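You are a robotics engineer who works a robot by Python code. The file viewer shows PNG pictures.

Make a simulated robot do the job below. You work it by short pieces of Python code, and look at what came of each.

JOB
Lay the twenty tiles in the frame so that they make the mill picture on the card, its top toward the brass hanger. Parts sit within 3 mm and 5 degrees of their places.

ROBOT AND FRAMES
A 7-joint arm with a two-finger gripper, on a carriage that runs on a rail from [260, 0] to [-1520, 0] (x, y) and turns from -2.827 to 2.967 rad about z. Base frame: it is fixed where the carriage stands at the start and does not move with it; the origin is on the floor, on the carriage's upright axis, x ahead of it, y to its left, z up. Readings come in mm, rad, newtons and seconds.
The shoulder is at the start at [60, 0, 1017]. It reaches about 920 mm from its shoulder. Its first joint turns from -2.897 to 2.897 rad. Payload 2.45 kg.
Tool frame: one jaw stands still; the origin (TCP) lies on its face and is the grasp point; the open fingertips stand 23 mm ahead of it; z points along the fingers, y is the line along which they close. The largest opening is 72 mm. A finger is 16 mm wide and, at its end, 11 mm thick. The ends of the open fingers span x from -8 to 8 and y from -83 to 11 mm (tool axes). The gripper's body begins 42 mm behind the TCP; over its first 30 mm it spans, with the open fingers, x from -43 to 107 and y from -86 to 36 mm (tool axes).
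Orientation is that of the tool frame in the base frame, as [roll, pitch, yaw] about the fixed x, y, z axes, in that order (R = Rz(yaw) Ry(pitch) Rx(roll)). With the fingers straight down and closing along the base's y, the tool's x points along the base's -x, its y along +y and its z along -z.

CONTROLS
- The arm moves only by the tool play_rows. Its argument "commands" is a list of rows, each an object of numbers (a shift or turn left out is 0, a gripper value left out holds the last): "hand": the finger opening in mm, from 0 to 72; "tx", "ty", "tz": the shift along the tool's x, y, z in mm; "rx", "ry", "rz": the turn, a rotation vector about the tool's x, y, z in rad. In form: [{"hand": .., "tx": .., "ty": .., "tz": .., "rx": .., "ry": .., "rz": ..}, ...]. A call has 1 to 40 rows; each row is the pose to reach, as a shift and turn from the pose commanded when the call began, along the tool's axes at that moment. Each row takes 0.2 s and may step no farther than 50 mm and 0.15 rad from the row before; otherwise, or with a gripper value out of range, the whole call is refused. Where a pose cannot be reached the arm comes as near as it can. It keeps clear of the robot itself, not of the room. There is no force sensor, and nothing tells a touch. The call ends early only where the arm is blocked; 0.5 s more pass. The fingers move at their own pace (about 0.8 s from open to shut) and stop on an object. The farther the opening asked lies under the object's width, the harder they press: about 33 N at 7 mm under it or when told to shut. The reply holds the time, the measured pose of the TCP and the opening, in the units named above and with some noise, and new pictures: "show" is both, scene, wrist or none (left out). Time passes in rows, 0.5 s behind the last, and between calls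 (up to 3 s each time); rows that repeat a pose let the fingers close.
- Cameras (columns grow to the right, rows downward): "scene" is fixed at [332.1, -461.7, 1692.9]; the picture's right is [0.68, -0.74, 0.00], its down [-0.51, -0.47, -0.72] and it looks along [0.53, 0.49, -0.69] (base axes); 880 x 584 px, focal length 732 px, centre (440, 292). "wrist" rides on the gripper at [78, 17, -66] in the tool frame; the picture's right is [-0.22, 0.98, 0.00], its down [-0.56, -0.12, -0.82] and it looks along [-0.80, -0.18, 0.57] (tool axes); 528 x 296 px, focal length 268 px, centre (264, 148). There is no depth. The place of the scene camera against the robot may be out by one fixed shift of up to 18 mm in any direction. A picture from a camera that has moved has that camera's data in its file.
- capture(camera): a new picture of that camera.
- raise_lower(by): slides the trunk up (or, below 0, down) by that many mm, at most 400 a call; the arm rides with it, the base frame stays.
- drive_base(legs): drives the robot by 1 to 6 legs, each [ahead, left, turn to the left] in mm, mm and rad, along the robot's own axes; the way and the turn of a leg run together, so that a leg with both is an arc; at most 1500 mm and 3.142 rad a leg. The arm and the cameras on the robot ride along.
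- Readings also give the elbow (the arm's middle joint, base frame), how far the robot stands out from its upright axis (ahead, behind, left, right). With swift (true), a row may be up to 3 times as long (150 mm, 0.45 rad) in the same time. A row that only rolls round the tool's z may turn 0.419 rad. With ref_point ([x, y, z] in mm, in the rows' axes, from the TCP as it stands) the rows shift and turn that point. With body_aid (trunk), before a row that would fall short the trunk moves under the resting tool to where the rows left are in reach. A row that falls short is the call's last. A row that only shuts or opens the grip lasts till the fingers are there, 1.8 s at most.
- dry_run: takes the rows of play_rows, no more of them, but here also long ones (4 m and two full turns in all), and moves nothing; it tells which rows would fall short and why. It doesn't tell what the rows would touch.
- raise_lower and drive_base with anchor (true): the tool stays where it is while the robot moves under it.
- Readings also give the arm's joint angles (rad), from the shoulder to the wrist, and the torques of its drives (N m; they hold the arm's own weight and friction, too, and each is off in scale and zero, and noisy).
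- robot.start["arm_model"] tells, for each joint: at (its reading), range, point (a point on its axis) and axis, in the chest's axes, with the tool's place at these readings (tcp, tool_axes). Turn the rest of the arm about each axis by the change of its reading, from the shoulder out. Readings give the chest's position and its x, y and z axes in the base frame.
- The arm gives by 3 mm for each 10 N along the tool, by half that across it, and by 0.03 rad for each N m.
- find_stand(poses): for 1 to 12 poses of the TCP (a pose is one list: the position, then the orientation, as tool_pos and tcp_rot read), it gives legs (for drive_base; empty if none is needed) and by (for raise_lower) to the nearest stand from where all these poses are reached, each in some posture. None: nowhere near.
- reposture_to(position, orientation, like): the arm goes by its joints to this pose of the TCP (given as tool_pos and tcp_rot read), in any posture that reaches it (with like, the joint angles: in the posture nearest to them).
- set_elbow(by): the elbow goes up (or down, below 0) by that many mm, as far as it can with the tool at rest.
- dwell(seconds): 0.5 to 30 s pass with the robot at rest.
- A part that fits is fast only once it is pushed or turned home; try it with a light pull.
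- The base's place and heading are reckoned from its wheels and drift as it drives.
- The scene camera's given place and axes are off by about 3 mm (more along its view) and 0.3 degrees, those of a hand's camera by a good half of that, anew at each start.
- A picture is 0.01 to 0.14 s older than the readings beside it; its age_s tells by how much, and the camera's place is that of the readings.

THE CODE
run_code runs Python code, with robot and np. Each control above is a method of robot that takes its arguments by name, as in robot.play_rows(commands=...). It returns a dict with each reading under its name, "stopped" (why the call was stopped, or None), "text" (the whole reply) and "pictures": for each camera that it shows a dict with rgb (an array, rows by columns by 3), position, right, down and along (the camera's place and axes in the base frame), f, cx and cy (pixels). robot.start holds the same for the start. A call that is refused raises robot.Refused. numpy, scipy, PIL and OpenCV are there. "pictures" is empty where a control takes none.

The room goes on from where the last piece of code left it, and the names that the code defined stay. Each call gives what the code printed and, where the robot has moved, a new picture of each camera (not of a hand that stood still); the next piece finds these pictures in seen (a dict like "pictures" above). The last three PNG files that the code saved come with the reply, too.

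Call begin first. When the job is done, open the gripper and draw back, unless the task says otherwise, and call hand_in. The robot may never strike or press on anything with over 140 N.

Request:
begin()

```text
The code runs in /workdir/runs/start0.
clock: 0.0
tool_pos: [444.6, -180.5, 1099.2]
tcp_rot: [-3.141, 0.001, 3.14]
width: 72.0
joint angles: [0.468, 0.213, 0.037, 1.868, -0.354, 1.248, -0.773]
joint torques: [-0.48, -11.46, -0.4, -10.78, 0.1, -0.16, 0.12]
elbow: [170.1, -58.3, 1406.0]
trunk travel left (down, up): [-500.0, 90.0]
robot x, y, heading: [0.8, 0.5, -0.001]
stands out: [509.0, 1730.0, 227.0, 266.0]
chest position: [-0.6, 0.8, 1016.4]
chest axes: [[1.0, 0.0, 0.0], [0.0, 1.0, 0.0], [0.0, 0.0, 1.0]]
at 0 s; pictures: scene, wrist
```

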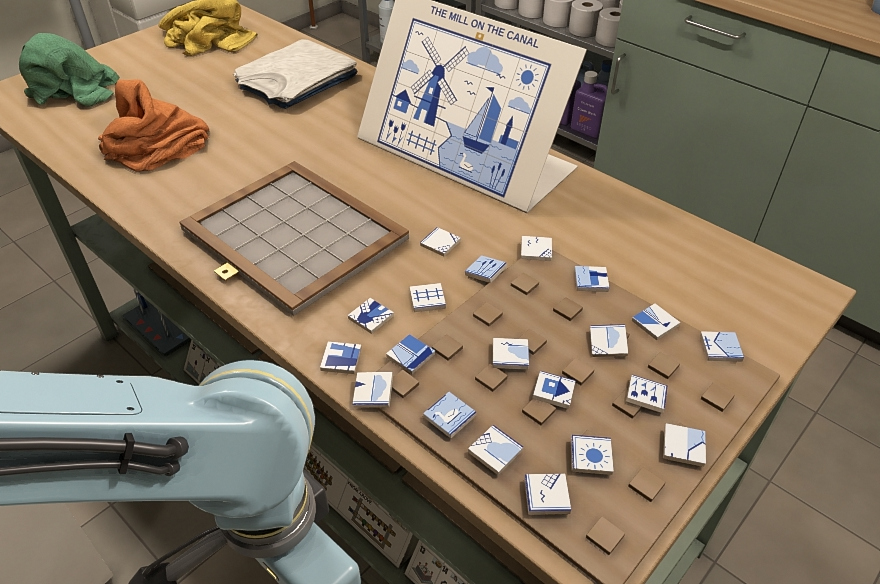

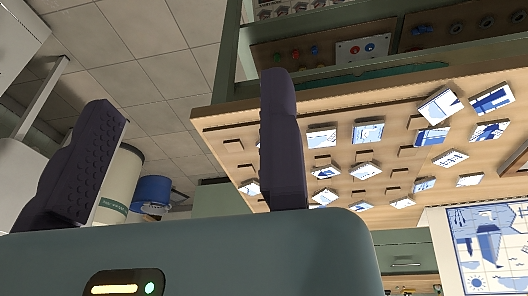

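```python
import numpy as np, cv2, json, time
from PIL import Image
s=robot.start
for k,v in s.items():
    if k not in('pictures',): print(k, v)
for c,p in s['pictures'].items():
    print(c,{k:(v if k!='rgb' else v.shape) for k,v in p.items()})
sc=s['pictures']['scene']['rgb']
Image.fromarray(sc).save('scene0.png')
Image.fromarray(sc[0:220,350:600]).resize((1250,1100),Image.LANCZOS).save('card.png')
Image.fromarray(sc[210:560,300:790]).resize((1470,1050),Image.LANCZOS).save('tiles.png')
Image.fromarray(sc[150:330,170:420]).resize((1250,900),Image.LANCZOS).save('frame.png')
```

```text
stopped None
text clock: 0.0
tool_pos: [444.6, -180.5, 1099.2]
tcp_rot: [-3.141, 0.001, 3.14]
width: 72.0
joint angles: [0.468, 0.213, 0.037, 1.868, -0.354, 1.248, -0.773]
joint torques: [-0.48, -11.46, -0.4, -10.78, 0.1, -0.16, 0.12]
elbow: [170.1, -58.3, 1406.0]
trunk travel left (down, up): [-500.0, 90.0]
robot x, y, heading: [0.8, 0.5, -0.001]
stands out: [509.0, 1730.0, 227.0, 266.0]
chest position: [-0.6, 0.8, 1016.4]
chest axes: [[1.0, 0.0, 0.0], [0.0, 1.0, 0.0], [0.0, 0.0, 1.0]]
clock 0.0
tool_pos [444.6, -180.5, 1099.2]
tcp_rot [-3.141, 0.001, 3.14]
width 72.0
joint angles [0.468, 0.213, 0.037, 1.868, -0.354, 1.248, -0.773]
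joint torques [-0.48, -11.46, -0.4, -10.78, 0.1, -0.16, 0.12]
elbow [170.1, -58.3, 1406.0]
trunk travel left (down, up) [-500.0, 90.0]
robot x, y, heading [0.8, 0.5, -0.001]
stands out [509.0, 1730.0, 227.0, 266.0]
chest position [-0.6, 0.8, 1016.4]
chest axes [[1.0, 0.0, 0.0], [0.0, 1.0, 0.0], [0.0, 0.0, 1.0]]
arm_model {'at': [0.46792, 0.21258, 0.03665, 1.8682, -0.35465, 1.24808, -0.77336], 'range': [[-2.86234, 2.86234], [-1.46608, 2.05949], [-2.56563, 2.56563], [0.03491, 2.56563], [-2.86234, 2.86234], [-2.86234, 2.86234], [-3.00197, 3.00197]], 'point': [[60.0, 0.0, -168.4], [60.0, 0.0, 0.0], [82.9, -11.6, 119.0], [170.4, -54.2, 388.7], [269.6, -99.8, 371.5], [444.7, -179.6, 264.0], [444.7, -179.6, 194.0]], 'axis': [[0.0, 0.0, -1.0], [0.4511, 0.8925, 0.0], [0.1882, -0.0951, 0.9775], [0.4188, 0.9081, 0.0077], [0.7942, -0.3621, -0.4879], [0.6049, 0.6195, -0.5002], [0.0, -0.0001, -1.0]], 'slides': [False, False, False, False, False, False, False], 'tcp': [444.7, -179.7, 82.4], 'tool_axes': [[-1.0, 0.0001, 0.0], [0.0001, 1.0, -0.0001], [0.0, -0.0001, -1.0]]}
scene {'position': array([ 332.1, -461.7, 1692.9]), 'right': array([ 0.6774, -0.7356,  0.    ]), 'down': array([-0.5098, -0.4695, -0.7209]), 'along': array([ 0.5303,  0.4883, -0.693 ]), 'f': 731.8, 'cx': 440.0, 'cy': 292.0, 'age_s': 0.101, 'rgb': (584, 880, 3)}
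wrist {'position': array([ 368.1, -161.7, 1166. ]), 'right': array([ 2.177e-01,  9.760e-01, -7.000e-04]), 'down': array([ 0.5597, -0.1243,  0.8193]), 'along': array([ 0.7996, -0.1786, -0.5733]), 'f': 267.5, 'cx': 264.0, 'cy': 148.0, 'age_s': 0.031, 'rgb': (296, 528, 3)}
at 0 s; pictures: card.png, tiles.png, frame.png
```

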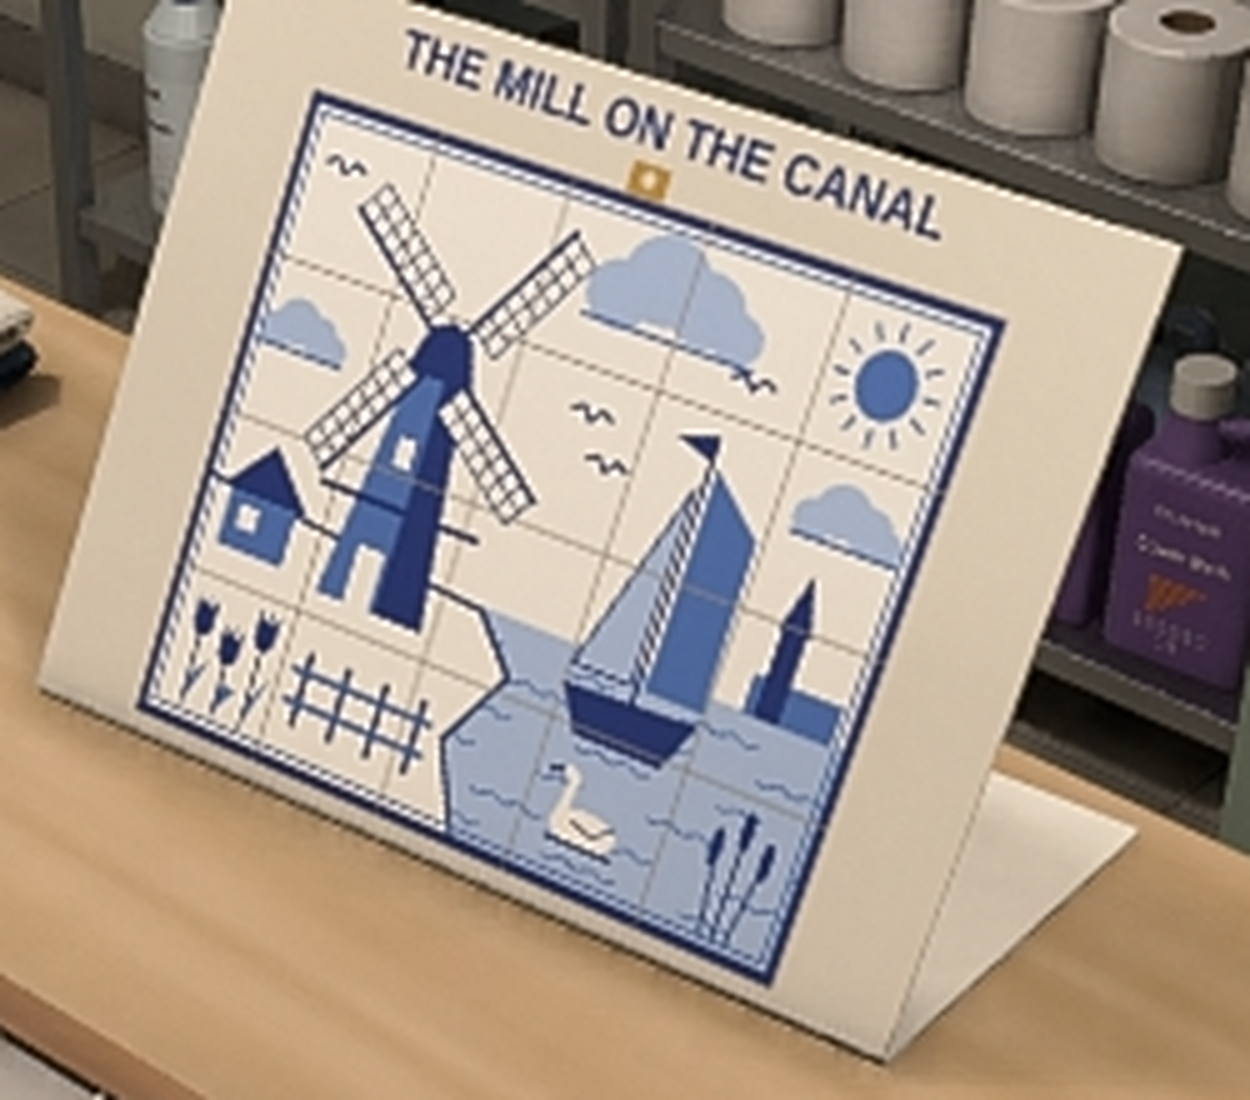

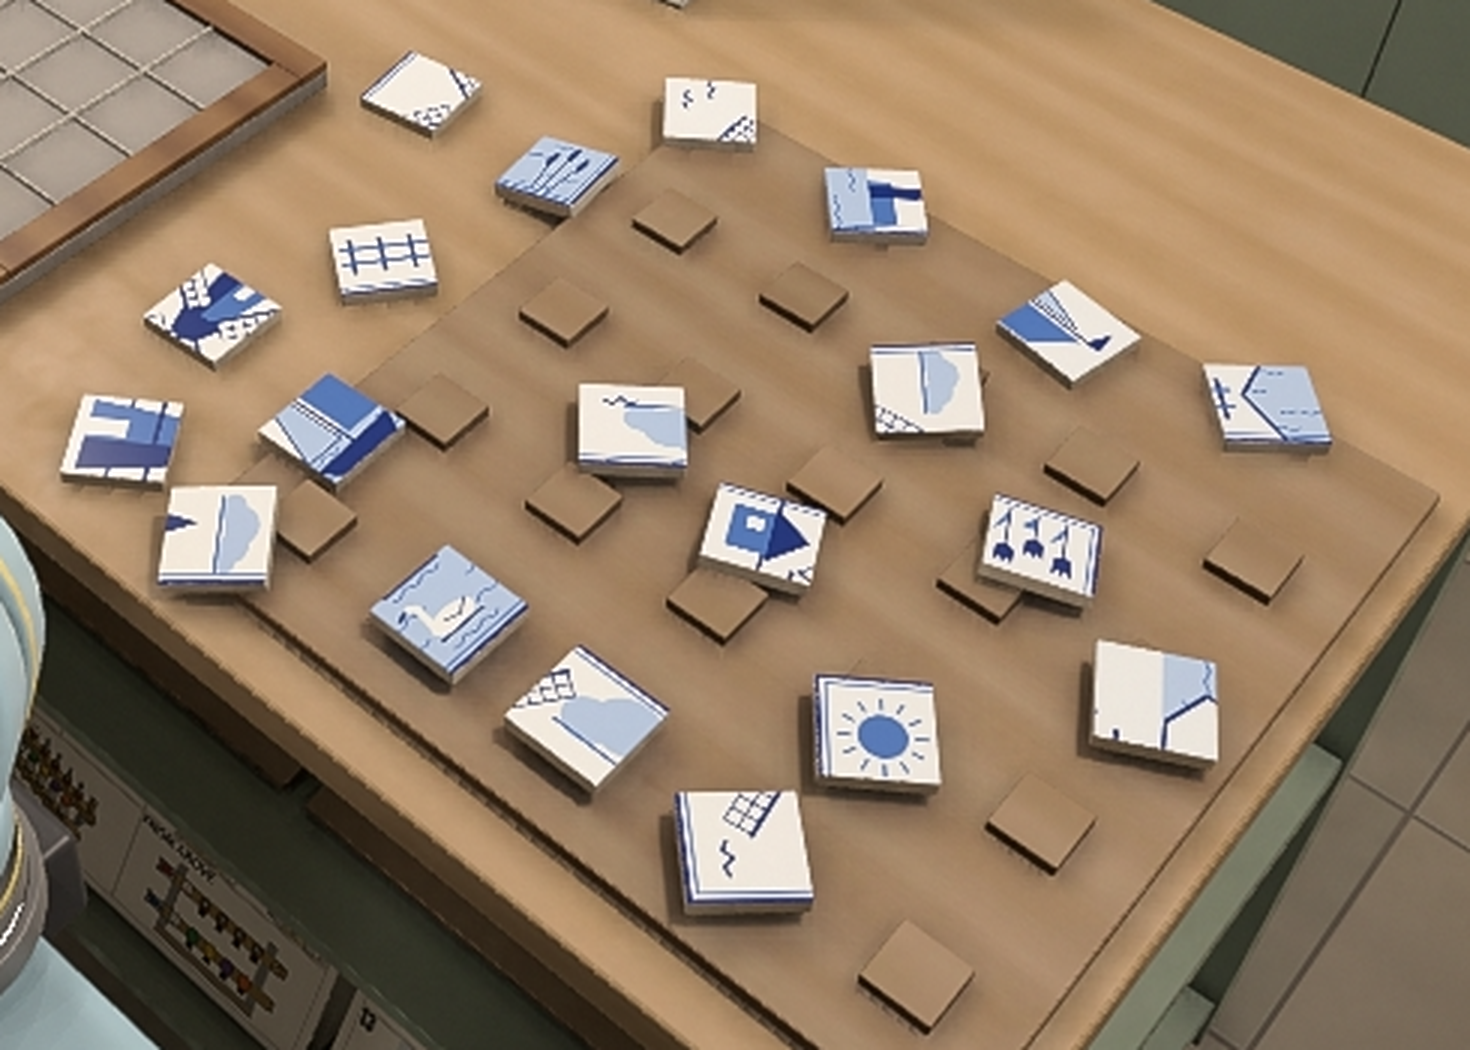

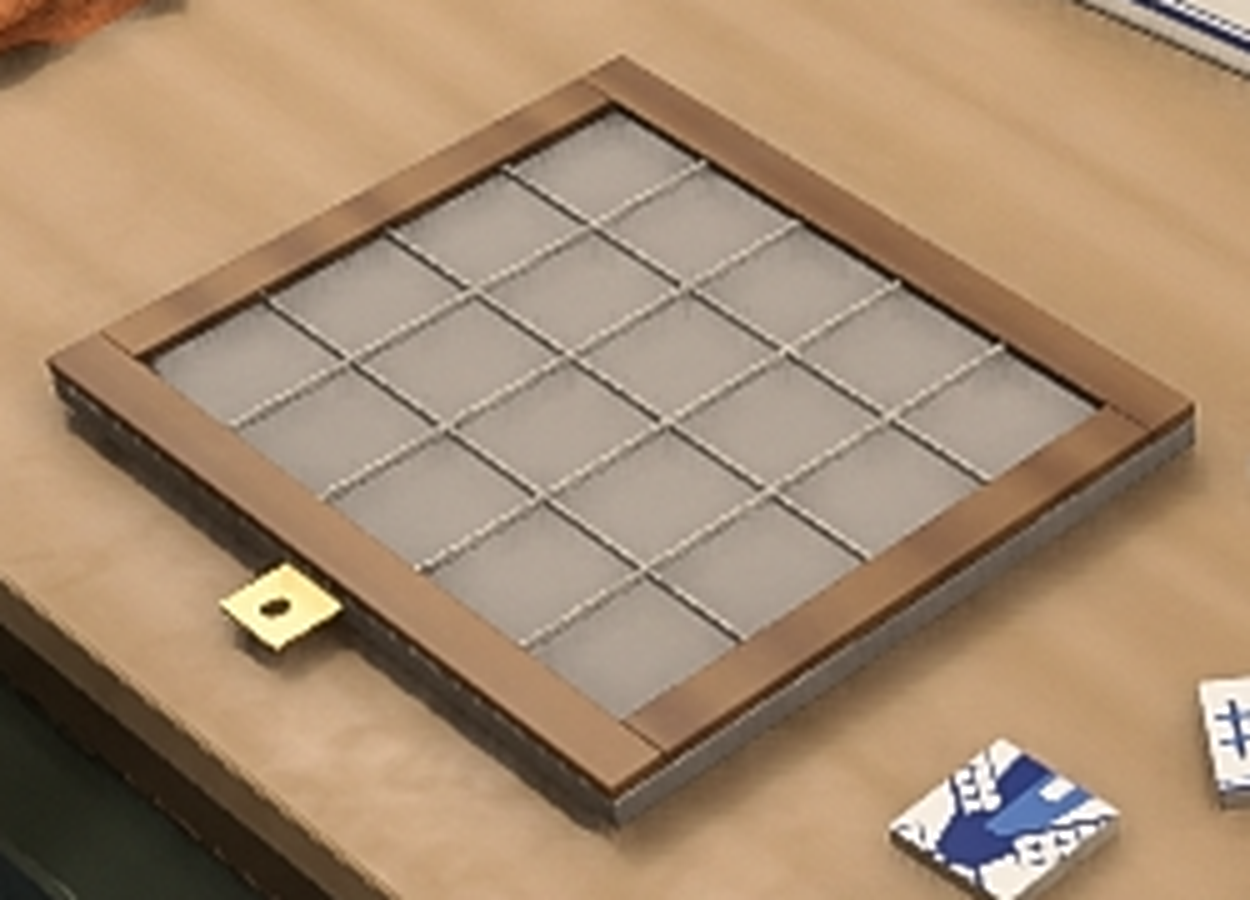

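```python
from scipy.spatial.transform import Rotation as Rot
def ray(p,u,v):
    d=np.array(p['along'])+np.array(p['right'])*(u-p['cx'])/p['f']+np.array(p['down'])*(v-p['cy'])/p['f']
    return d/np.linalg.norm(d)
def hit(p,u,v,z):
    d=ray(p,u,v); o=np.array(p['position']); return o+d*(z-o[2])/d[2]
def proj(p,X):
    X=np.asarray(X,float)-np.array(p['position'])
    a=X@np.array(p['along'])
    return np.stack([p['cx']+p['f']*(X@np.array(p['right']))/a,p['cy']+p['f']*(X@np.array(p['down']))/a],-1)
def tri(obs):
    A=np.zeros((3,3));b=np.zeros(3)
    for p,u,v in obs:
        d=ray(p,u,v);M=np.eye(3)-np.outer(d,d);A+=M;b+=M@np.array(p['position'])
    X=np.linalg.solve(A,b)
    return X,[np.round(proj(p,X)-[u,v],1) for p,u,v in obs]
S0=s['pictures']['scene'];W0=s['pictures']['wrist']
w=W0['rgb']
Image.fromarray(w[70:230,180:528]).resize((348*4,160*4),Image.LANCZOS).save('w.png')
print(tri([(S0,449,412),(W0,438,104)]))
print(tri([(S0,341,355),(W0,492,98)]))
print(tri([(S0,372,388),(W0,440,104)]))
print(tri([(S0,427,295),(W0,450,157)]))
print(tri([(S0,857,291),(W0,255,213)]))
```

```text
(array([853.77099949,  57.29115681, 755.71593644]), [array([-26.6, -17. ]), array([-27.6,   2.1])])
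(array([788.40011915, 165.7716495 , 820.16323249]), [array([2.2, 1.7]), array([3.2, 0.1])])
(array([766.35000195,  69.86092919, 836.83894805]), [array([2.6, 2.8]), array([3.7, 0.6])])
(array([972.5886343 , 152.50217031, 827.7737256 ]), [array([2.4, 2.2]), array([2.8, 0.5])])
(array([1496.00805062, -410.00766423,  758.54004266]), [array([ 8.7, 32.7]), array([9.8, 9.4])])
at 0 s; pictures: w.png
```

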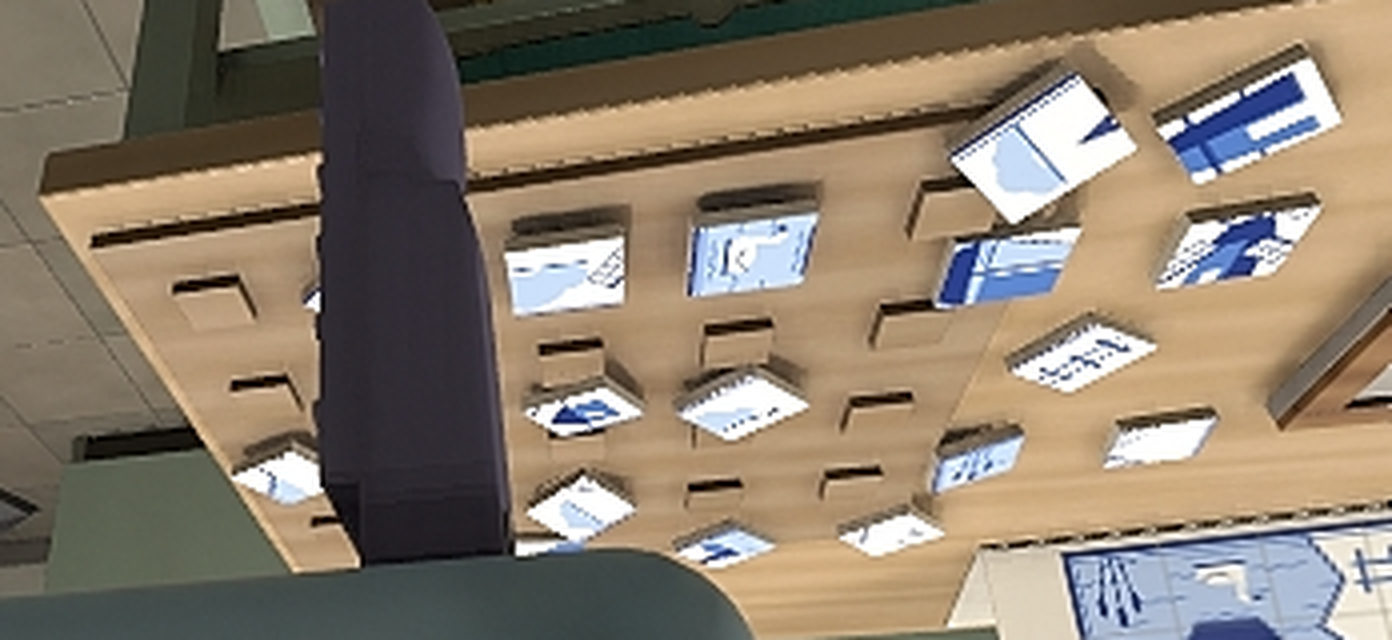

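```python
def ortho(p,z,x0,x1,y0,y1,res=1.0,grid=50,interp=cv2.INTER_CUBIC):
    # up = +x, left = +y
    xs=np.arange(x1,x0,-res); ys=np.arange(y1,y0,-res)
    Y,X=np.meshgrid(ys,xs)
    P=np.stack([X,Y,np.full_like(X,z,dtype=float)],-1).astype(float)
    uv=proj(p,P).astype(np.float32)
    im=cv2.remap(p['rgb'],uv[...,0]-0.5,uv[...,1]-0.5,interp)
    if grid:
        im=im.copy()
        for x in np.arange(np.ceil(x0/grid)*grid,x1,grid):
            r=int((x1-x)/res); cv2.line(im,(0,r),(12,r),(255,0,0),1); cv2.putText(im,str(int(x)),(14,r+4),0,0.4,(255,0,0),1)
        for y in np.arange(np.ceil(y0/grid)*grid,y1,grid):
            c=int((y1-y)/res); cv2.line(im,(c,0),(c,12),(255,0,0),1); cv2.putText(im,str(int(y)),(c-12,24),0,0.4,(255,0,0),1)
    return im
Image.fromarray(ortho(S0,825,650,1400,-400,700,0.7)).save('o.png')
```

```text
at 0 s; pictures: o.png
```

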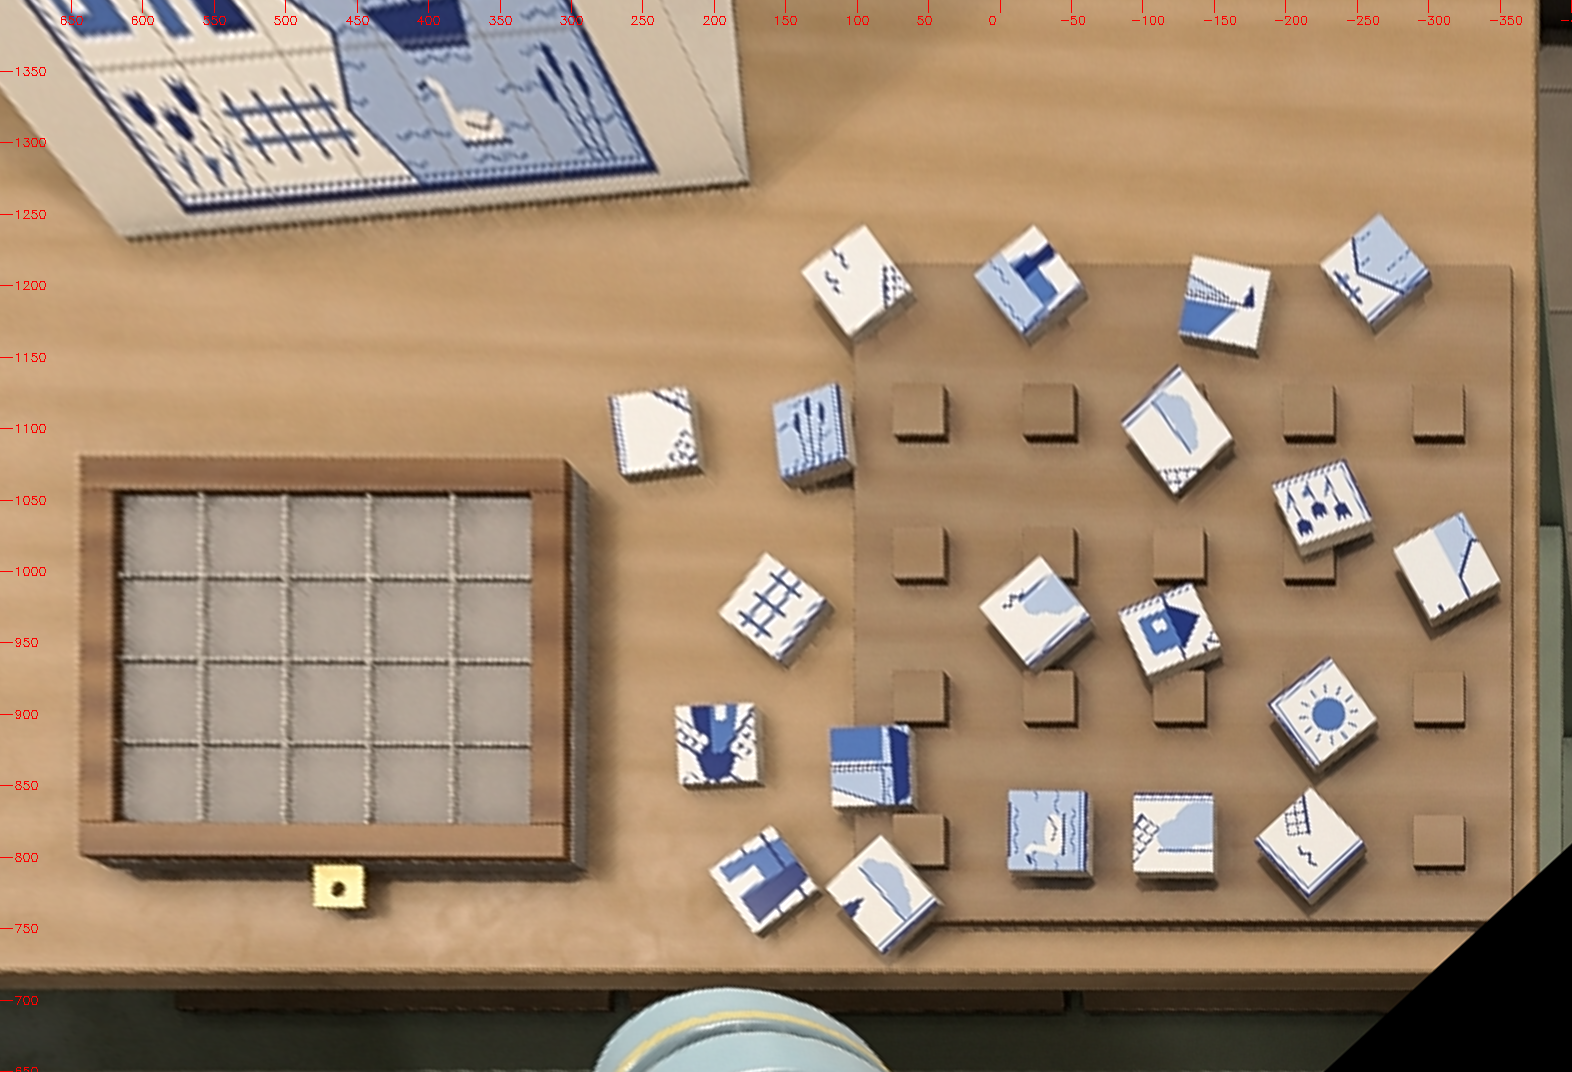

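```python
for P in [(800,0),(900,0),(1000,0),(1050,0),(1100,0),(1200,0),(1210,-262),(850,360),(850,585),(1025,360),(1025,585)]:
    try:
        r=robot.find_stand(poses=[[P[0],P[1],845,-3.141,0,3.14]])
        print(P,r['text'])
    except Exception as e: print(P,'ERR',e)
```

```text
(800, 0) legs: [[150.1, 0.0, 0.0]]
by: 0.0
(900, 0) legs: [[257.9, 0.1, 0.0]]
by: 0.0
(1000, 0) legs: [[257.9, 0.1, 0.0]]
by: 0.0
(1050, 0) legs: None
by: None
(1100, 0) legs: None
by: None
(1200, 0) legs: None
by: None
(1210, -262) legs: None
by: None
(850, 360) legs: [[257.9, 0.1, 0.0]]
by: 0.0
(850, 585) legs: None
by: None
(1025, 360) legs: None
by: None
(1025, 585) legs: None
by: None
at 0 s; pictures: scene, wrist
```

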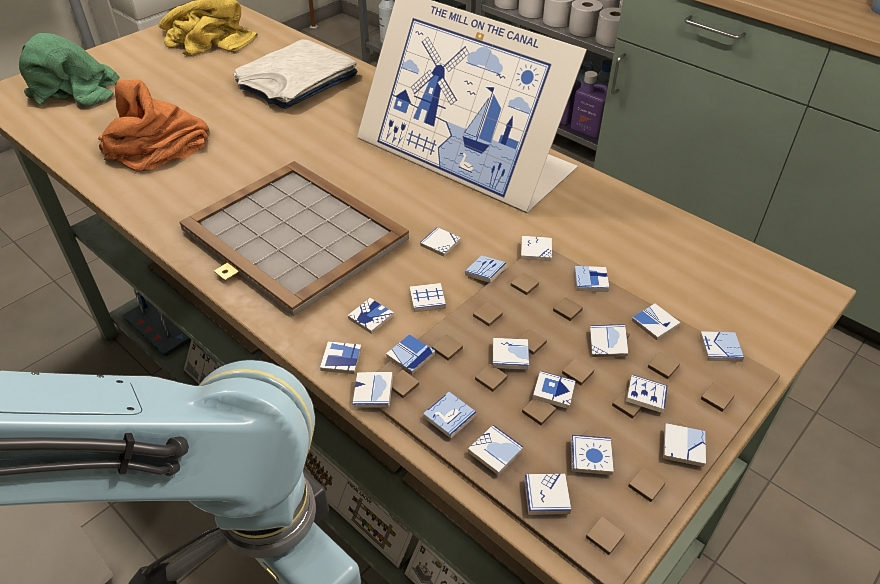

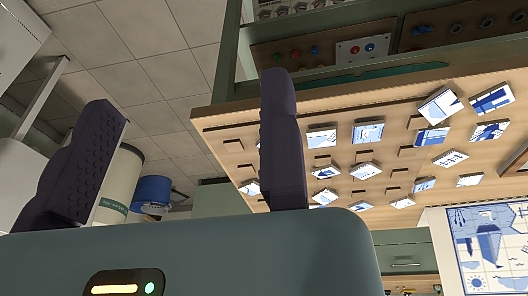

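```python
r=robot.drive_base(legs=[[258,0,0]])
print(r['text'])
W1=robot.capture(camera='wrist')['pictures']['wrist']
Image.fromarray(W1['rgb']).resize((528*3,296*3),Image.LANCZOS).save('w.png')
print({k:v for k,v in W1.items() if k!='rgb'})
```

```text
clock: 2.0
tool_pos: [702.2, -180.7, 1099.6]
tcp_rot: [-3.141, 0.001, 3.14]
width: 72.0
joint angles: [0.468, 0.213, 0.037, 1.868, -0.354, 1.248, -0.773]
joint torques: [-0.43, -11.33, -0.86, -10.72, 0.13, -0.19, 0.11]
elbow: [423.9, -53.4, 1407.1]
trunk travel left (down, up): [-500.0, 90.0]
robot x, y, heading: [254.2, -3.1, 0.002]
stands out: [509.0, 1986.0, 227.0, 266.0]
chest position: [256.9, 0.9, 1017.4]
chest axes: [[1.0, 0.0, -0.0001], [0.0, 1.0, 0.0], [0.0001, 0.0, 1.0]]
{'position': array([ 623.8, -160.8, 1164.8]), 'right': array([ 2.172e-01,  9.761e-01, -3.000e-04]), 'down': array([ 0.5606, -0.1245,  0.8187]), 'along': array([ 0.7992, -0.178 , -0.5742]), 'f': 267.5, 'cx': 264.0, 'cy': 148.0, 'age_s': 0.041}
at 2 s; pictures: scene, wrist, w.png
```

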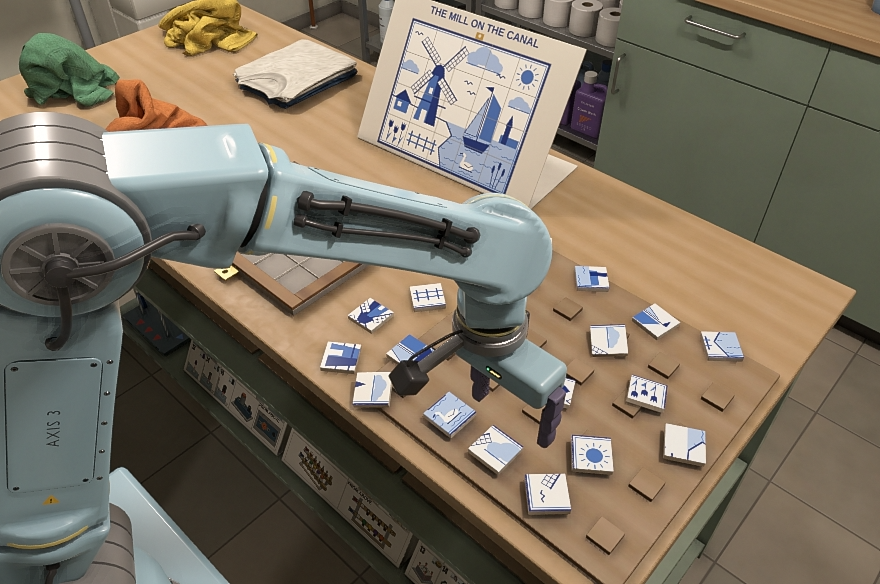

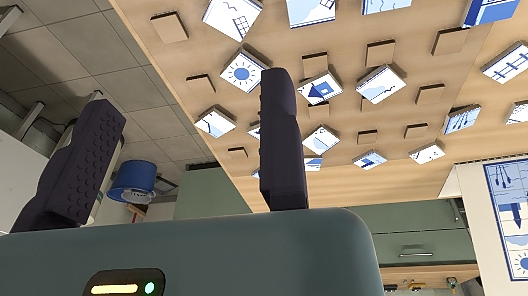

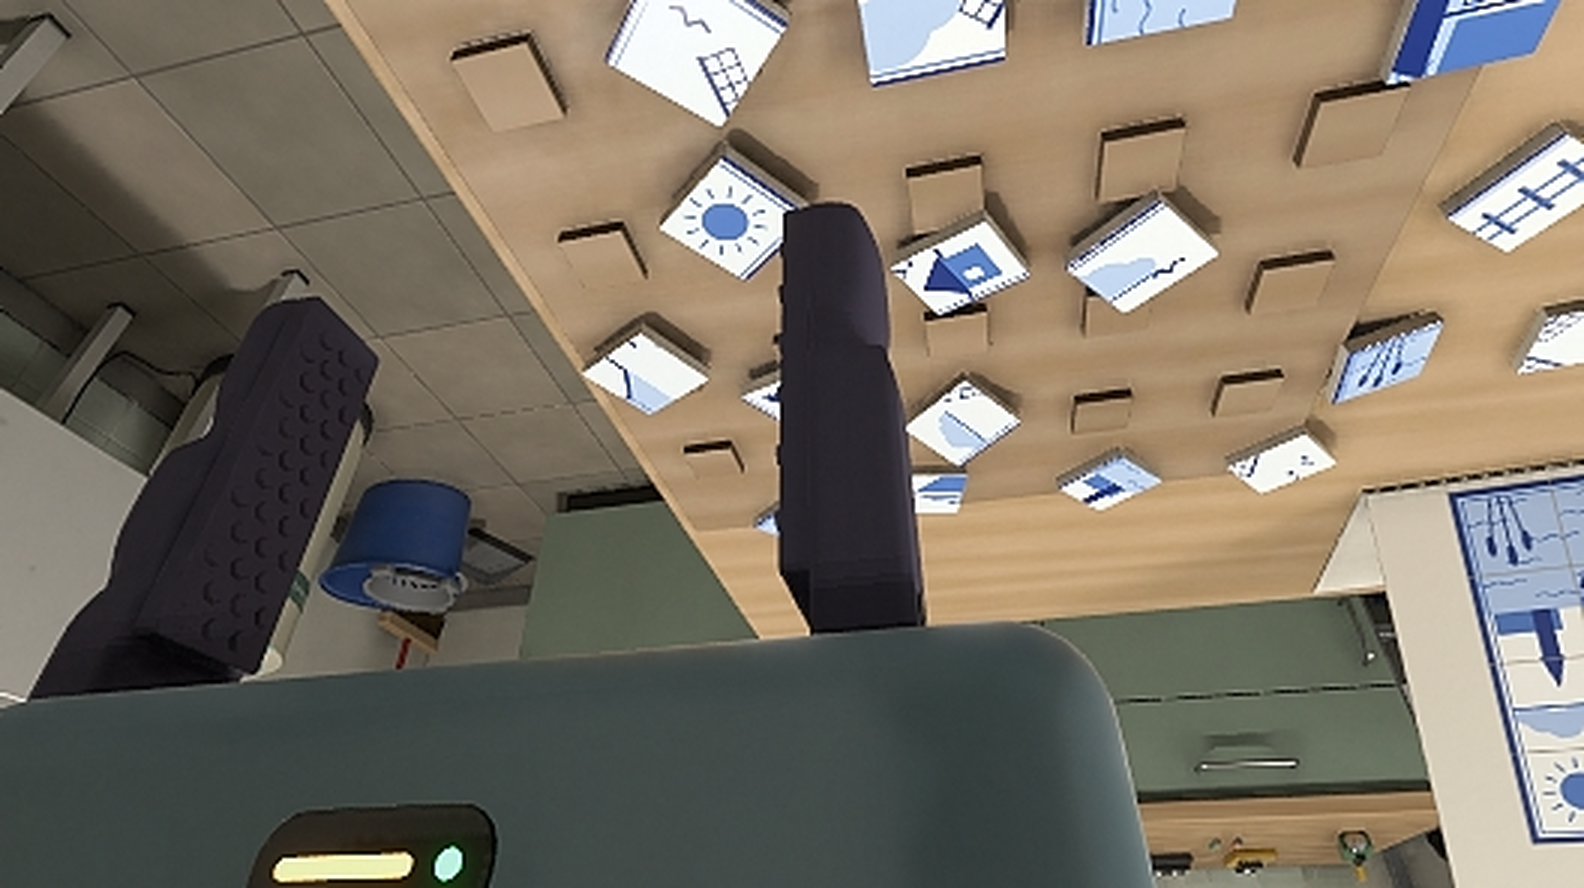

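```python
print(tri([(W0,180+585/4,70+408/4),(W1,960/3,268/3)]))
print(tri([(W0,180+742/4,70+405/4),(W1,1143/3,255/3)]))
print(tri([(W0,180+582/4,70+508/4),(W1,963/3,422/3)]))
print(tri([(W0,180+890/4,70+533/4),(W1,1281/3,462/3)]))
print(tri([(S0,593,456),(W1,725/3,220/3)]))
print(tri([(S0,554,387),(W1,960/3,268/3)]))
print(tri([(S0,537,246),(W1,1281/3,462/3)]))
```

```text
(array([ 911.5523849 , -139.2777467 ,  864.26015724]), [array([-0.,  0.]), array([0.1, 0. ])])
(array([915.96497707, -54.67430665, 870.52930583]), [array([0.3, 0.1]), array([-0.4, -0. ])])
(array([1033.82075995, -144.95295198,  870.02683233]), [array([ 0.3, -0. ]), array([-0.4,  0.1])])
(array([1132.20930898,   62.11307917,  865.3696644 ]), [array([0., 0.]), array([-0.,  0.])])
(array([ 861.30922171, -243.1548827 ,  870.11184792]), [array([-1.9,  4.7]), array([1.8, 4.6])])
(array([ 928.94523846, -134.85097908,  856.56232787]), [array([-0.4,  5.6]), array([2.9, 4.3])])
(array([1206.85443676,   98.42892951,  822.86295864]), [array([1.6, 1.4]), array([1.9, 0.4])])
at 2 s; pictures: none, as the robot has not moved
```

```python
r=robot.capture(camera='wrist'); print(r.keys()); print(r['text'])
t=time.time()
L=[]
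for i in range(12):
    r=robot.capture(camera='wrist')
    p=r['pictures']['wrist']
    L.append(np.r_[p['position'],p['along']*1000, r.get('tool_pos',[0,0,0])])
print(time.time()-t)
L=np.array(L);print(L.round(1));print(L.std(0))
t=time.time()
L=[]
for i in range(12):
    r=robot.dwell(seconds=0.5)
    L.append(np.r_[r['tool_pos'],r['tcp_rot'],r['chest position'],r['width']])
print(time.time()-t)
L=np.array(L);print(L);print(L.std(0)); print(r['text'])
```

```text
dict_keys(['stopped', 'text', 'taken', 'pictures'])
taken
4.272140741348267
[[ 623.8 -160.8 1164.8  799.2 -178.  -574.2    0.     0.     0. ]
 [ 623.8 -160.8 1164.8  799.2 -178.  -574.2    0.     0.     0. ]
 [ 623.8 -160.8 1164.8  799.2 -178.  -574.2    0.     0.     0. ]
 [ 623.8 -160.8 1164.8  799.2 -178.  -574.2    0.     0.     0. ]
 [ 623.8 -160.8 1164.8  799.2 -178.  -574.2    0.     0.     0. ]
 [ 623.8 -160.8 1164.8  799.2 -178.  -574.2    0.     0.     0. ]
 [ 623.8 -160.8 1164.8  799.2 -178.  -574.2    0.     0.     0. ]
 [ 623.8 -160.8 1164.8  799.2 -178.  -574.2    0.     0.     0. ]
 [ 623.8 -160.8 1164.8  799.2 -178.  -574.2    0.     0.     0. ]
 [ 623.8 -160.8 1164.8  799.2 -178.  -574.2    0.     0.     0. ]
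 [ 623.8 -160.8 1164.8  799.2 -178.  -574.2    0.     0.     0. ]
 [ 623.8 -160.8 1164.8  799.2 -178.  -574.2    0.     0.     0. ]]
[1.13686838e-13 2.84217094e-14 2.27373675e-13 1.13686838e-13
 0.00000000e+00 1.13686838e-13 0.00000000e+00 0.00000000e+00
 0.00000000e+00]
3.2005600929260254
[[ 7.0270e+02 -1.8070e+02  1.0996e+03 -3.1410e+00  1.0000e-03  3.1400e+00
   2.5740e+02  9.0000e-01  1.0174e+03  7.2000e+01]
 [ 7.0210e+02 -1.7930e+02  1.0996e+03 -3.1410e+00  1.0000e-03  3.1400e+00
   2.5810e+02  5.0000e-01  1.0167e+03  7.2000e+01]
 [ 7.0210e+02 -1.7930e+02  1.0997e+03 -3.1410e+00  1.0000e-03  3.1400e+00
   2.5810e+02  5.0000e-01  1.0167e+03  7.2000e+01]
 [ 7.0210e+02 -1.7930e+02  1.0997e+03 -3.1410e+00  1.0000e-03  3.1400e+00
   2.5810e+02  5.0000e-01  1.0167e+03  7.2000e+01]
 [ 7.0210e+02 -1.7930e+02  1.0996e+03 -3.1410e+00  1.0000e-03  3.1400e+00
   2.5810e+02  5.0000e-01  1.0167e+03  7.2000e+01]
 [ 7.0210e+02 -1.7930e+02  1.0997e+03 -3.1410e+00  1.0000e-03  3.1400e+00
   2.5810e+02  5.0000e-01  1.0167e+03  7.2000e+01]
 [ 7.0210e+02 -1.7930e+02  1.0996e+03 -3.1410e+00  1.0000e-03  3.1400e+00
   2.5810e+02  5.0000e-01  1.0167e+03  7.2000e+01]
 [ 7.0210e+02 -1.7930e+02  1.0997e+03 -3.1410e+00  1.0000e-03  3.1400e+00
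   2.5810e+02  5.0000e-01  1.0167e+03  7.2000e+01]
 [ 7.0210e+02 -1.7930e+02  1.0996e+03 -3.1410e+00  1.0000e-03  3.1400e+00
   2.5810e+02  5.0000e-01  1.0167e+03  7.2000e+01]
 [ 7.0210e+02 -1.7930e+02  1.0997e+03 -3.1410e+00  1.0000e-03  3.1400e+00
   2.5810e+02  5.0000e-01  1.0167e+03  7.2000e+01]
 [ 7.0210e+02 -1.7930e+02  1.0996e+03 -3.1410e+00  1.0000e-03  3.1400e+00
   2.5810e+02  5.0000e-01  1.0167e+03  7.2000e+01]
 [ 7.0210e+02 -1.7930e+02  1.0997e+03 -3.1410e+00  1.0000e-03  3.1400e+00
   2.5810e+02  5.0000e-01  1.0167e+03  7.2000e+01]]
[1.65831240e-01 3.86939559e-01 5.00000000e-02 4.44089210e-16
 2.16840434e-19 0.00000000e+00 1.93469779e-01 1.10554160e-01
 1.93469779e-01 0.00000000e+00]
clock: 8.2
tool_pos: [702.1, -179.3, 1099.7]
tcp_rot: [-3.141, 0.001, 3.14]
width: 72.0
joint angles: [0.468, 0.213, 0.037, 1.868, -0.354, 1.248, -0.773]
joint torques: [-0.44, -11.62, -0.6, -10.83, 0.09, -0.09, 0.06]
elbow: [426.4, -53.3, 1407.0]
trunk travel left (down, up): [-500.0, 90.0]
robot x, y, heading: [257.7, -2.9, 0.001]
stands out: [509.0, 1987.0, 227.0, 266.0]
chest position: [258.1, 0.5, 1016.7]
chest axes: [[1.0, 0.0, 0.0], [0.0, 1.0, 0.0], [0.0, 0.0, 1.0]]
at 8 s; pictures: scene, wrist
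```

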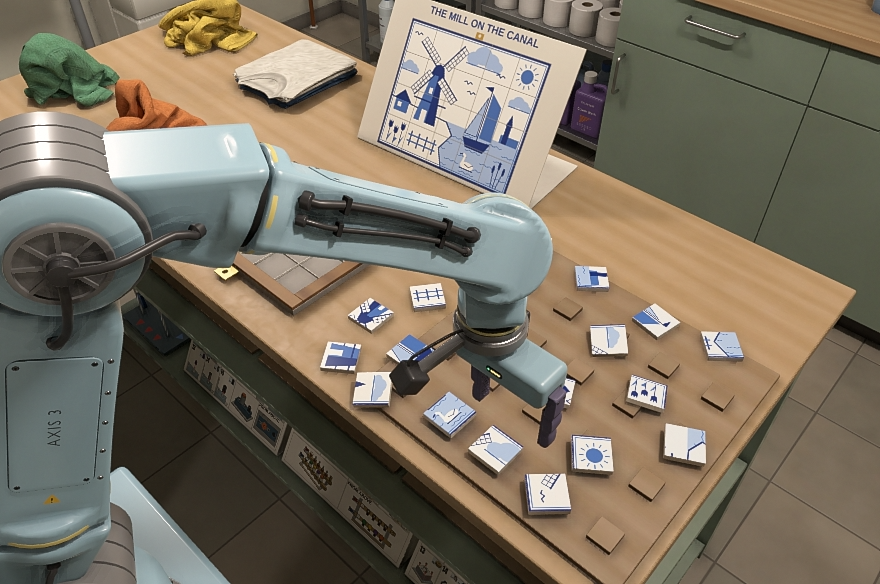

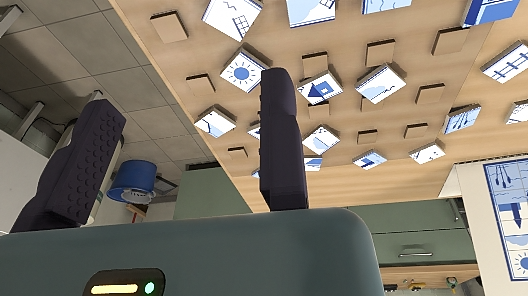

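```python
AM=s['arm_model']
q_at=np.array(AM['at']);qr=np.array(AM['range']);Pj=np.array(AM['point']);Aj=np.array(AM['axis']);Aj/=np.linalg.norm(Aj,axis=1)[:,None]
tcp0=np.array(AM['tcp']);Rt0=np.array(AM['tool_axes']).T
def rodr(a,t):
    K=np.array([[0,-a[2],a[1]],[a[2],0,-a[0]],[-a[1],a[0],0]]);return np.eye(3)+np.sin(t)*K+(1-np.cos(t))*K@K
def fk(q,chest=(258,0.5,1017),full=False):
    R=np.eye(3);t=np.array(chest,float);ps=[];ax=[]
    for i in range(7):
        ps.append(R@Pj[i]+t);ax.append(R@Aj[i])
        Ri=rodr(Aj[i],q[i]-q_at[i]); t=t+R@(Pj[i]-Ri@Pj[i]); R=R@Ri
    if full: return R@tcp0+t,R@Rt0,np.array(ps),np.array(ax)
    return R@tcp0+t,R@Rt0
R0=np.diag([-1.,1,-1])
def Rz(a): return rodr(np.array([0,0,1.]),a)
def Ry(a): return rodr(np.array([0,1.,0]),a)
def Rx(a): return rodr(np.array([1.,0,0]),a)
D=np.pi/180
def ori(az,tilt):
    # az: azimuth (deg) of the camera side (tool +x); tilt>0: fingers lean out toward az (camera rises)
    a=az*D;t=tilt*D
    h=np.array([np.cos(a),np.sin(a),0]);up=np.array([0,0,1.])
    z=h*np.sin(t)-up*np.cos(t);x=h*np.cos(t)+up*np.sin(t)
    return np.stack([x,np.cross(z,x),z],1)
def rpy(R): return Rot.from_matrix(R).as_euler('xyz')
def Rof(r): return Rot.from_euler('xyz',r['tcp_rot']).as_matrix()
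last=r
def rows_to(p0,Rr0,wps,step=45,rstep=0.135,hand=None):
    rows=[];pa,Ra=p0,Rr0
    for pb,Rb in wps:
        pb=np.asarray(pb,float)
        rv=Rot.from_matrix(Ra.T@Rb).as_rotvec()
        n=max(1,int(np.ceil(max(np.linalg.norm(pb-pa)/step,np.linalg.norm(rv)/rstep))))
        for k in range(1,n+1):
            p=pa+(pb-pa)*k/n;R=Ra@Rot.from_rotvec(rv*k/n).as_matrix()
            t=Rr0.T@(p-p0);w=Rot.from_matrix(Rr0.T@R).as_rotvec()
            row=dict(tx=float(t[0]),ty=float(t[1]),tz=float(t[2]),rx=float(w[0]),ry=float(w[1]),rz=float(w[2]))
            if hand is not None: row['hand']=float(hand)
            rows.append(row)
        pa,Ra=pb,Rb
    return rows
print(fk(r['joint angles']))
# max wrist reach
best=max((np.linalg.norm(fk([0,0,0,q4,0,0,0],full=True)[2][5]-fk([0,0,0,q4,0,0,0],full=True)[2][1]),q4) for q4 in np.arange(0.035,1,0.01));print(best)
print(fk([0]*7,full=True))
p0=np.array(r['tool_pos']);Rc=Rof(r)
for mid in (90,-90):
    rows=rows_to(p0,Rc,[(p0,ori(mid,0)),(p0+[50,50,0],ori(0,0)),(p0+[150,100,0],ori(0,45))])
    print(len(rows),robot.dry_run(commands=rows)['text'])
```

```text
(array([ 702.88231984, -179.0613176 , 1099.28303449]), array([[-9.99999884e-01,  4.76616909e-04,  1.24968146e-04],
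       [ 4.76684260e-04,  9.99999751e-01,  5.39532030e-04],
       [-1.24700964e-04,  5.39591537e-04, -9.99999852e-01]]))
(np.float64(734.0603546288048), np.float64(0.21500000000000005))
(array([3.17857700e+02, 4.79923367e-01, 1.92860305e+03]), array([[ 9.99999999e-01, -5.00584204e-05, -9.56759751e-05],
       [ 5.00624844e-05,  1.00000001e+00,  4.24814027e-05],
       [ 9.56638483e-05, -4.24861925e-05,  1.00000000e+00]]), array([[3.18000000e+02, 5.00000000e-01, 8.48600000e+02],
       [3.18000000e+02, 5.00000000e-01, 1.01700000e+03],
       [3.17985634e+02, 4.77191482e-01, 1.13873730e+03],
       [3.56228785e+02, 5.22895605e-01, 1.42289669e+03],
       [3.17957920e+02, 5.30816279e-01, 1.52658459e+03],
       [3.17870189e+02, 5.56040014e-01, 1.74700303e+03],
       [3.17868382e+02, 5.64022441e-01, 1.81700303e+03]]), array([[ 0.00000000e+00,  0.00000000e+00, -1.00000000e+00],
       [ 6.54915452e-05,  9.99999998e-01,  0.00000000e+00],
       [-1.18874040e-04,  2.02776134e-05,  9.99999993e-01],
       [ 2.77466434e-05,  9.99999999e-01, -3.56737930e-05],
       [-1.23097239e-04,  6.67969781e-05,  9.99999990e-01],
       [-6.88298190e-05,  8.65950221e-01,  5.00130192e-01],
       [-9.56759746e-05,  4.24814025e-05,  9.99999995e-01]]))
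30 every row is in reach
30 every row is in reach
at 8 s; pictures: scene, wrist
```

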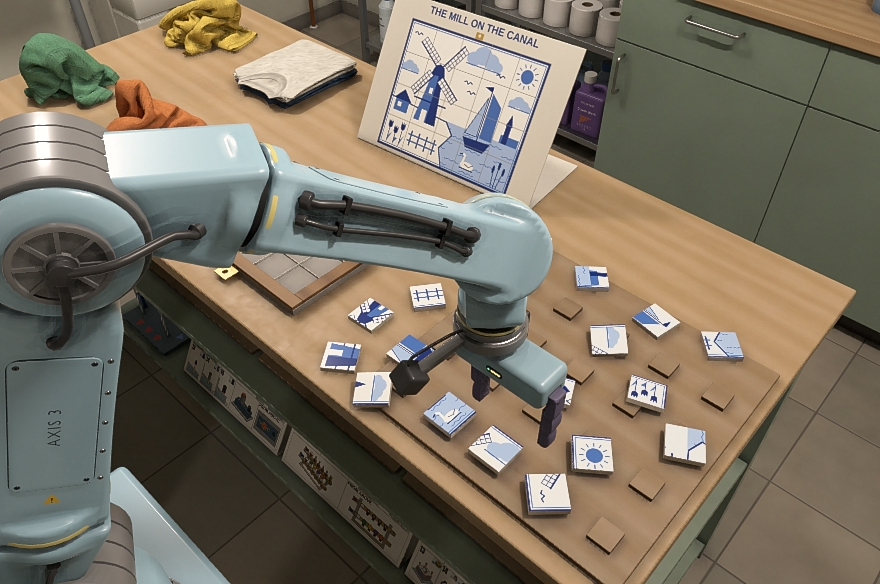

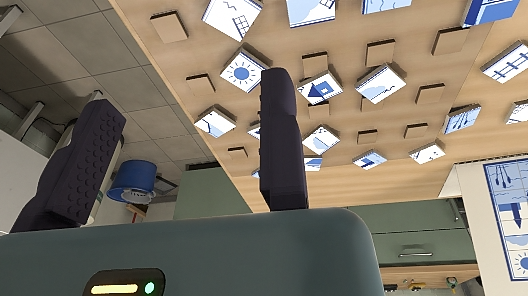

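```python
CH=np.array([258.,0.5,1017.])
_,_,PZ,AZ=fk([0]*7,chest=(0,0,0),full=True)
SH0=np.array([60.,0,0]);E0=np.array([98.3,0,405.9]);WR0=np.array([60.,0,730.0]);LT=181.6
A6=np.array([0,np.sin(np.pi/3),0.5])
def wrap(a): return (a+np.pi)%(2*np.pi)-np.pi
def ik_all(p,R,chest=None,q3s=np.arange(-1.5,1.51,0.1),hd=0.0):
    chest=CH if chest is None else np.asarray(chest,float)
    H=Rz(-hd)
    W=H@(np.asarray(p,float)-R[:,2]*LT-chest)-SH0; R=H@R
    d=np.linalg.norm(W);u=E0-SH0;v=WR0-E0;l1=np.linalg.norm(u);l2=np.linalg.norm(v)
    c=(d*d-l1*l1-l2*l2)/(2*l1*l2)
    if c>1: return []
    off=np.arctan2(u[0],u[2])-np.arctan2(v[0],v[2])
    q4=np.arccos(c)+off
    w=u+Ry(q4)@v
    out=[]
    for q3 in q3s:
        w3=Rz(q3)@w
        rr=np.hypot(w3[0],w3[2])
        if abs(W[2])>rr: continue
        q2=np.arccos(W[2]/rr)-np.arctan2(w3[0],w3[2])
        w2=Ry(q2)@w3
        q1=-wrap(np.arctan2(W[1],W[0])-np.arctan2(w2[1],w2[0]))
        R4=Rz(-q1)@Ry(q2)@Rz(q3)@Ry(q4)
        M=R4.T@R
        cq=(M[2,2]-0.25)/0.75
        if abs(cq)>1: continue
        for sg in(1,-1):
            q6=sg*np.arccos(cq)
            z6=rodr(A6,q6)[:,2]
            q5=wrap(np.arctan2(M[1,2],M[0,2])-np.arctan2(z6[1],z6[0]))
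            N=(Rz(q5)@rodr(A6,q6)).T@M
            q7=np.arctan2(N[1,0],N[0,0])
            out.append(np.array([q1,q2,q3,q4,q5,q6,q7]))
    return out
def margin(q): return np.minimum(q-qr[:,0],qr[:,1]-q).min()
def wdist(p,R,chest=None):
    chest=CH if chest is None else np.asarray(chest,float)
    return np.linalg.norm(np.asarray(p,float)-R[:,2]*LT-chest-SH0)
print(ik_all(r['tool_pos'],Rof(r),q3s=[0.037]))
np.set_printoptions(precision=2,suppress=True,linewidth=160)
for P,az,tl in [((970,520,880),0,40),((970,520,880),90,40),((810,310,880),0,40),((810,520,880),0,40),((970,310,880),0,40),((1140,-260,880),-45,50),((1130,60,880),45,50),((850,0,880),0,40),((850,0,880),45,40),((850,0,880),-45,40)]:
    R=ori(az,tl);print(P,az,tl,round(wdist(P,R)))
    for q in ik_all(P,R,q3s=[-0.6,0,0.6]): print('   ',q,round(margin(q),2))
```

```text
[array([ 0.46912082,  0.21063386,  0.037     ,  1.86976684, -0.35417024,
        1.24689053, -0.77212144]), array([ 0.46912082,  0.21063386,  0.037     ,  1.86976684, -2.80542817,
       -1.24689053,  3.05980593])]
(970, 520, 880) 0 40 746
(970, 520, 880) 90 40 766
(810, 310, 880) 0 40 486
    [-1.12  0.84 -0.6   1.92 -2.31  0.07 -0.07] 0.55
    [-1.12  0.84 -0.6   1.92  0.87 -0.07  3.11] -0.1
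    [-0.69  0.75  0.    1.92 -1.91  0.5  -0.9 ] 0.65
    [-0.69  0.75  0.    1.92  1.49 -0.5   2.49] 0.51
    [-0.26  0.84  0.6   1.92 -2.1   0.94 -1.18] 0.65
    [-0.26  0.84  0.6   1.92  1.54 -0.94  2.46] 0.55
(810, 520, 880) 0 40 641
    [-1.24  1.1  -0.6   1.24 -0.28  0.58 -2.13] 0.87
    [-1.24  1.1  -0.6   1.24 -3.13 -0.58  1.3 ] -0.26
    [-0.95  1.02  0.    1.24 -1.18  0.79 -1.68] 1.04
    [-0.95  1.02  0.    1.24  2.37 -0.79  1.88] 0.49
    [-0.65  1.1   0.6   1.24 -1.81  1.17 -1.64] 0.96
    [-0.65  1.1   0.6   1.24  1.97 -1.17  2.14] 0.86
(970, 310, 880) 0 40 618
    [-0.85  1.06 -0.6   1.36  0.36  0.28 -2.91] 0.09
    [-0.85  1.06 -0.6   1.36 -2.65 -0.28  0.37] 0.21
    [-0.52  0.97  0.    1.36 -1.19  0.43 -1.79] 1.09
    [-0.52  0.97  0.    1.36  2.17 -0.43  1.57] 0.69
    [-0.2   1.06  0.6   1.36 -1.81  0.84 -1.74] 1.0
    [-0.2   1.06  0.6   1.36  1.77 -0.84  1.84] 1.0
(1140, -260, 880) -45 50 742
(1130, 60, 880) 45 50 715
    [-0.11  1.35 -0.6   0.67  1.26  1.13  1.32] 0.64
    [-0.11  1.35 -0.6   0.67 -1.27 -1.13 -1.21] 0.64
    [0.05 1.3  0.   0.67 0.74 0.89 1.47] 0.64
    [ 0.05  1.3   0.    0.67 -1.94 -0.89 -1.2 ] 0.64
    [0.22 1.35 0.6  0.67 0.02 0.75 1.78] 0.64
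    [ 0.22  1.35  0.6   0.67 -2.73 -0.75 -0.97] 0.13
(850, 0, 880) 0 40 415
    [-0.46  0.75 -0.6   2.17  2.34  0.59  0.69] 0.4
    [-0.46  0.75 -0.6   2.17 -0.5  -0.59 -2.15] 0.4
    [ 0.    0.66  0.    2.17  3.03  0.44 -0.11] -0.17
    [ 0.    0.66  0.    2.17  0.11 -0.44 -3.03] -0.03
    [ 0.46  0.75  0.6   2.17 -2.65  0.59 -1.  ] 0.22
    [ 0.46  0.75  0.6   2.17  0.8  -0.59  2.45] 0.4
(850, 0, 880) 45 40 457
    [-0.26  0.8  -0.6   2.02  1.45  1.1   0.43] 0.54
    [-0.26  0.8  -0.6   2.02 -1.1  -1.1  -2.11] 0.54
    [0.18 0.71 0.   2.02 1.46 0.65 0.5 ] 0.54
    [ 0.18  0.71  0.    2.02 -1.35 -0.65 -2.31] 0.54
    [0.62 0.8  0.6  2.02 1.34 0.2  0.68] 0.54
    [ 0.62  0.8   0.6   2.02 -1.7  -0.2  -2.36] 0.54
(850, 0, 880) -45 40 457
    [-0.62  0.8  -0.6   2.03 -1.45  0.2  -0.78] 0.54
    [-0.62  0.8  -0.6   2.03  1.79 -0.2   2.47] 0.54
    [-0.18  0.71  0.    2.03 -1.79  0.65 -0.83] 0.54
    [-0.18  0.71  0.    2.03  1.68 -0.65  2.64] 0.36
    [ 0.26  0.8   0.6   2.03 -2.04  1.1  -1.03] 0.54
    [ 0.26  0.8   0.6   2.03  1.69 -1.1   2.71] 0.3
at 8 s; pictures: none, as the robot has not moved
```

```python
SHOTS=[]
def st(r=None):
    r=last if r is None else r
    return np.array(r['tool_pos']),Rof(r)
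def brief(r=None):
    r=last if r is None else r
    p,R=st(r);z=R[:,2];x=R[:,0]
    print('t',r['clock'],'p',p,'az %.1f tilt %.1f roll %.2f'%(np.degrees(np.arctan2(R[1,1],R[0,1]))+90,np.degrees(np.arcsin(x[2])),np.degrees(np.arcsin(R[2,1]))),'w',r['width'],'q',np.array(r['joint angles']),'chestz',r['chest position'][2],'STOP:' if r['stopped'] else '',r['stopped'] or '')
def play(rows,**kw):
    global last
    r=robot.play_rows(commands=rows,**kw);last=r
    if r['stopped']: print('STOPPED',r['stopped'])
    return r
def go(wps,step=45,rstep=0.135,hand=None,check=True,hold=0):
    p,R=st()
    rows=rows_to(p,R,wps,step,rstep,hand)
    rows+= [rows[-1]]*hold
    assert len(rows)<=40,len(rows)
    if check:
        t=robot.dry_run(commands=rows)['text']
        if 'every row is in reach' not in t: raise RuntimeError(t)
    return play(rows)
def snap(name=None,cam='wrist'):
    p=robot.capture(camera=cam)['pictures'][cam]
    p['r']={k:v for k,v in last.items() if k not in('pictures','text')};p['name']=name;p['cam']=cam
    SHOTS.append(p);return p
def show(p,fn='w.png',k=3,box=None):
    im=p['rgb'] if isinstance(p,dict) else p
    if box: im=im[box[1]:box[3],box[0]:box[2]]
    Image.fromarray(im).resize((int(im.shape[1]*k),int(im.shape[0]*k)),Image.BICUBIC).save(fn)
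p0=np.array(last['tool_pos'])
go([(p0,ori(90,0)),(p0+[50,0,0],ori(0,0)),((880,-180,1080),ori(0,45))]);brief()
A=snap('s1');show(A)
```

```text
t 14.6 p [ 879.2 -180.9 1079.1] az -0.0 tilt 45.0 roll -0.15 w 72.0 q [0.42 0.39 0.04 1.84 0.94 0.35 1.76] chestz 1016.6
at 15 s; pictures: scene, wrist, w.png
```

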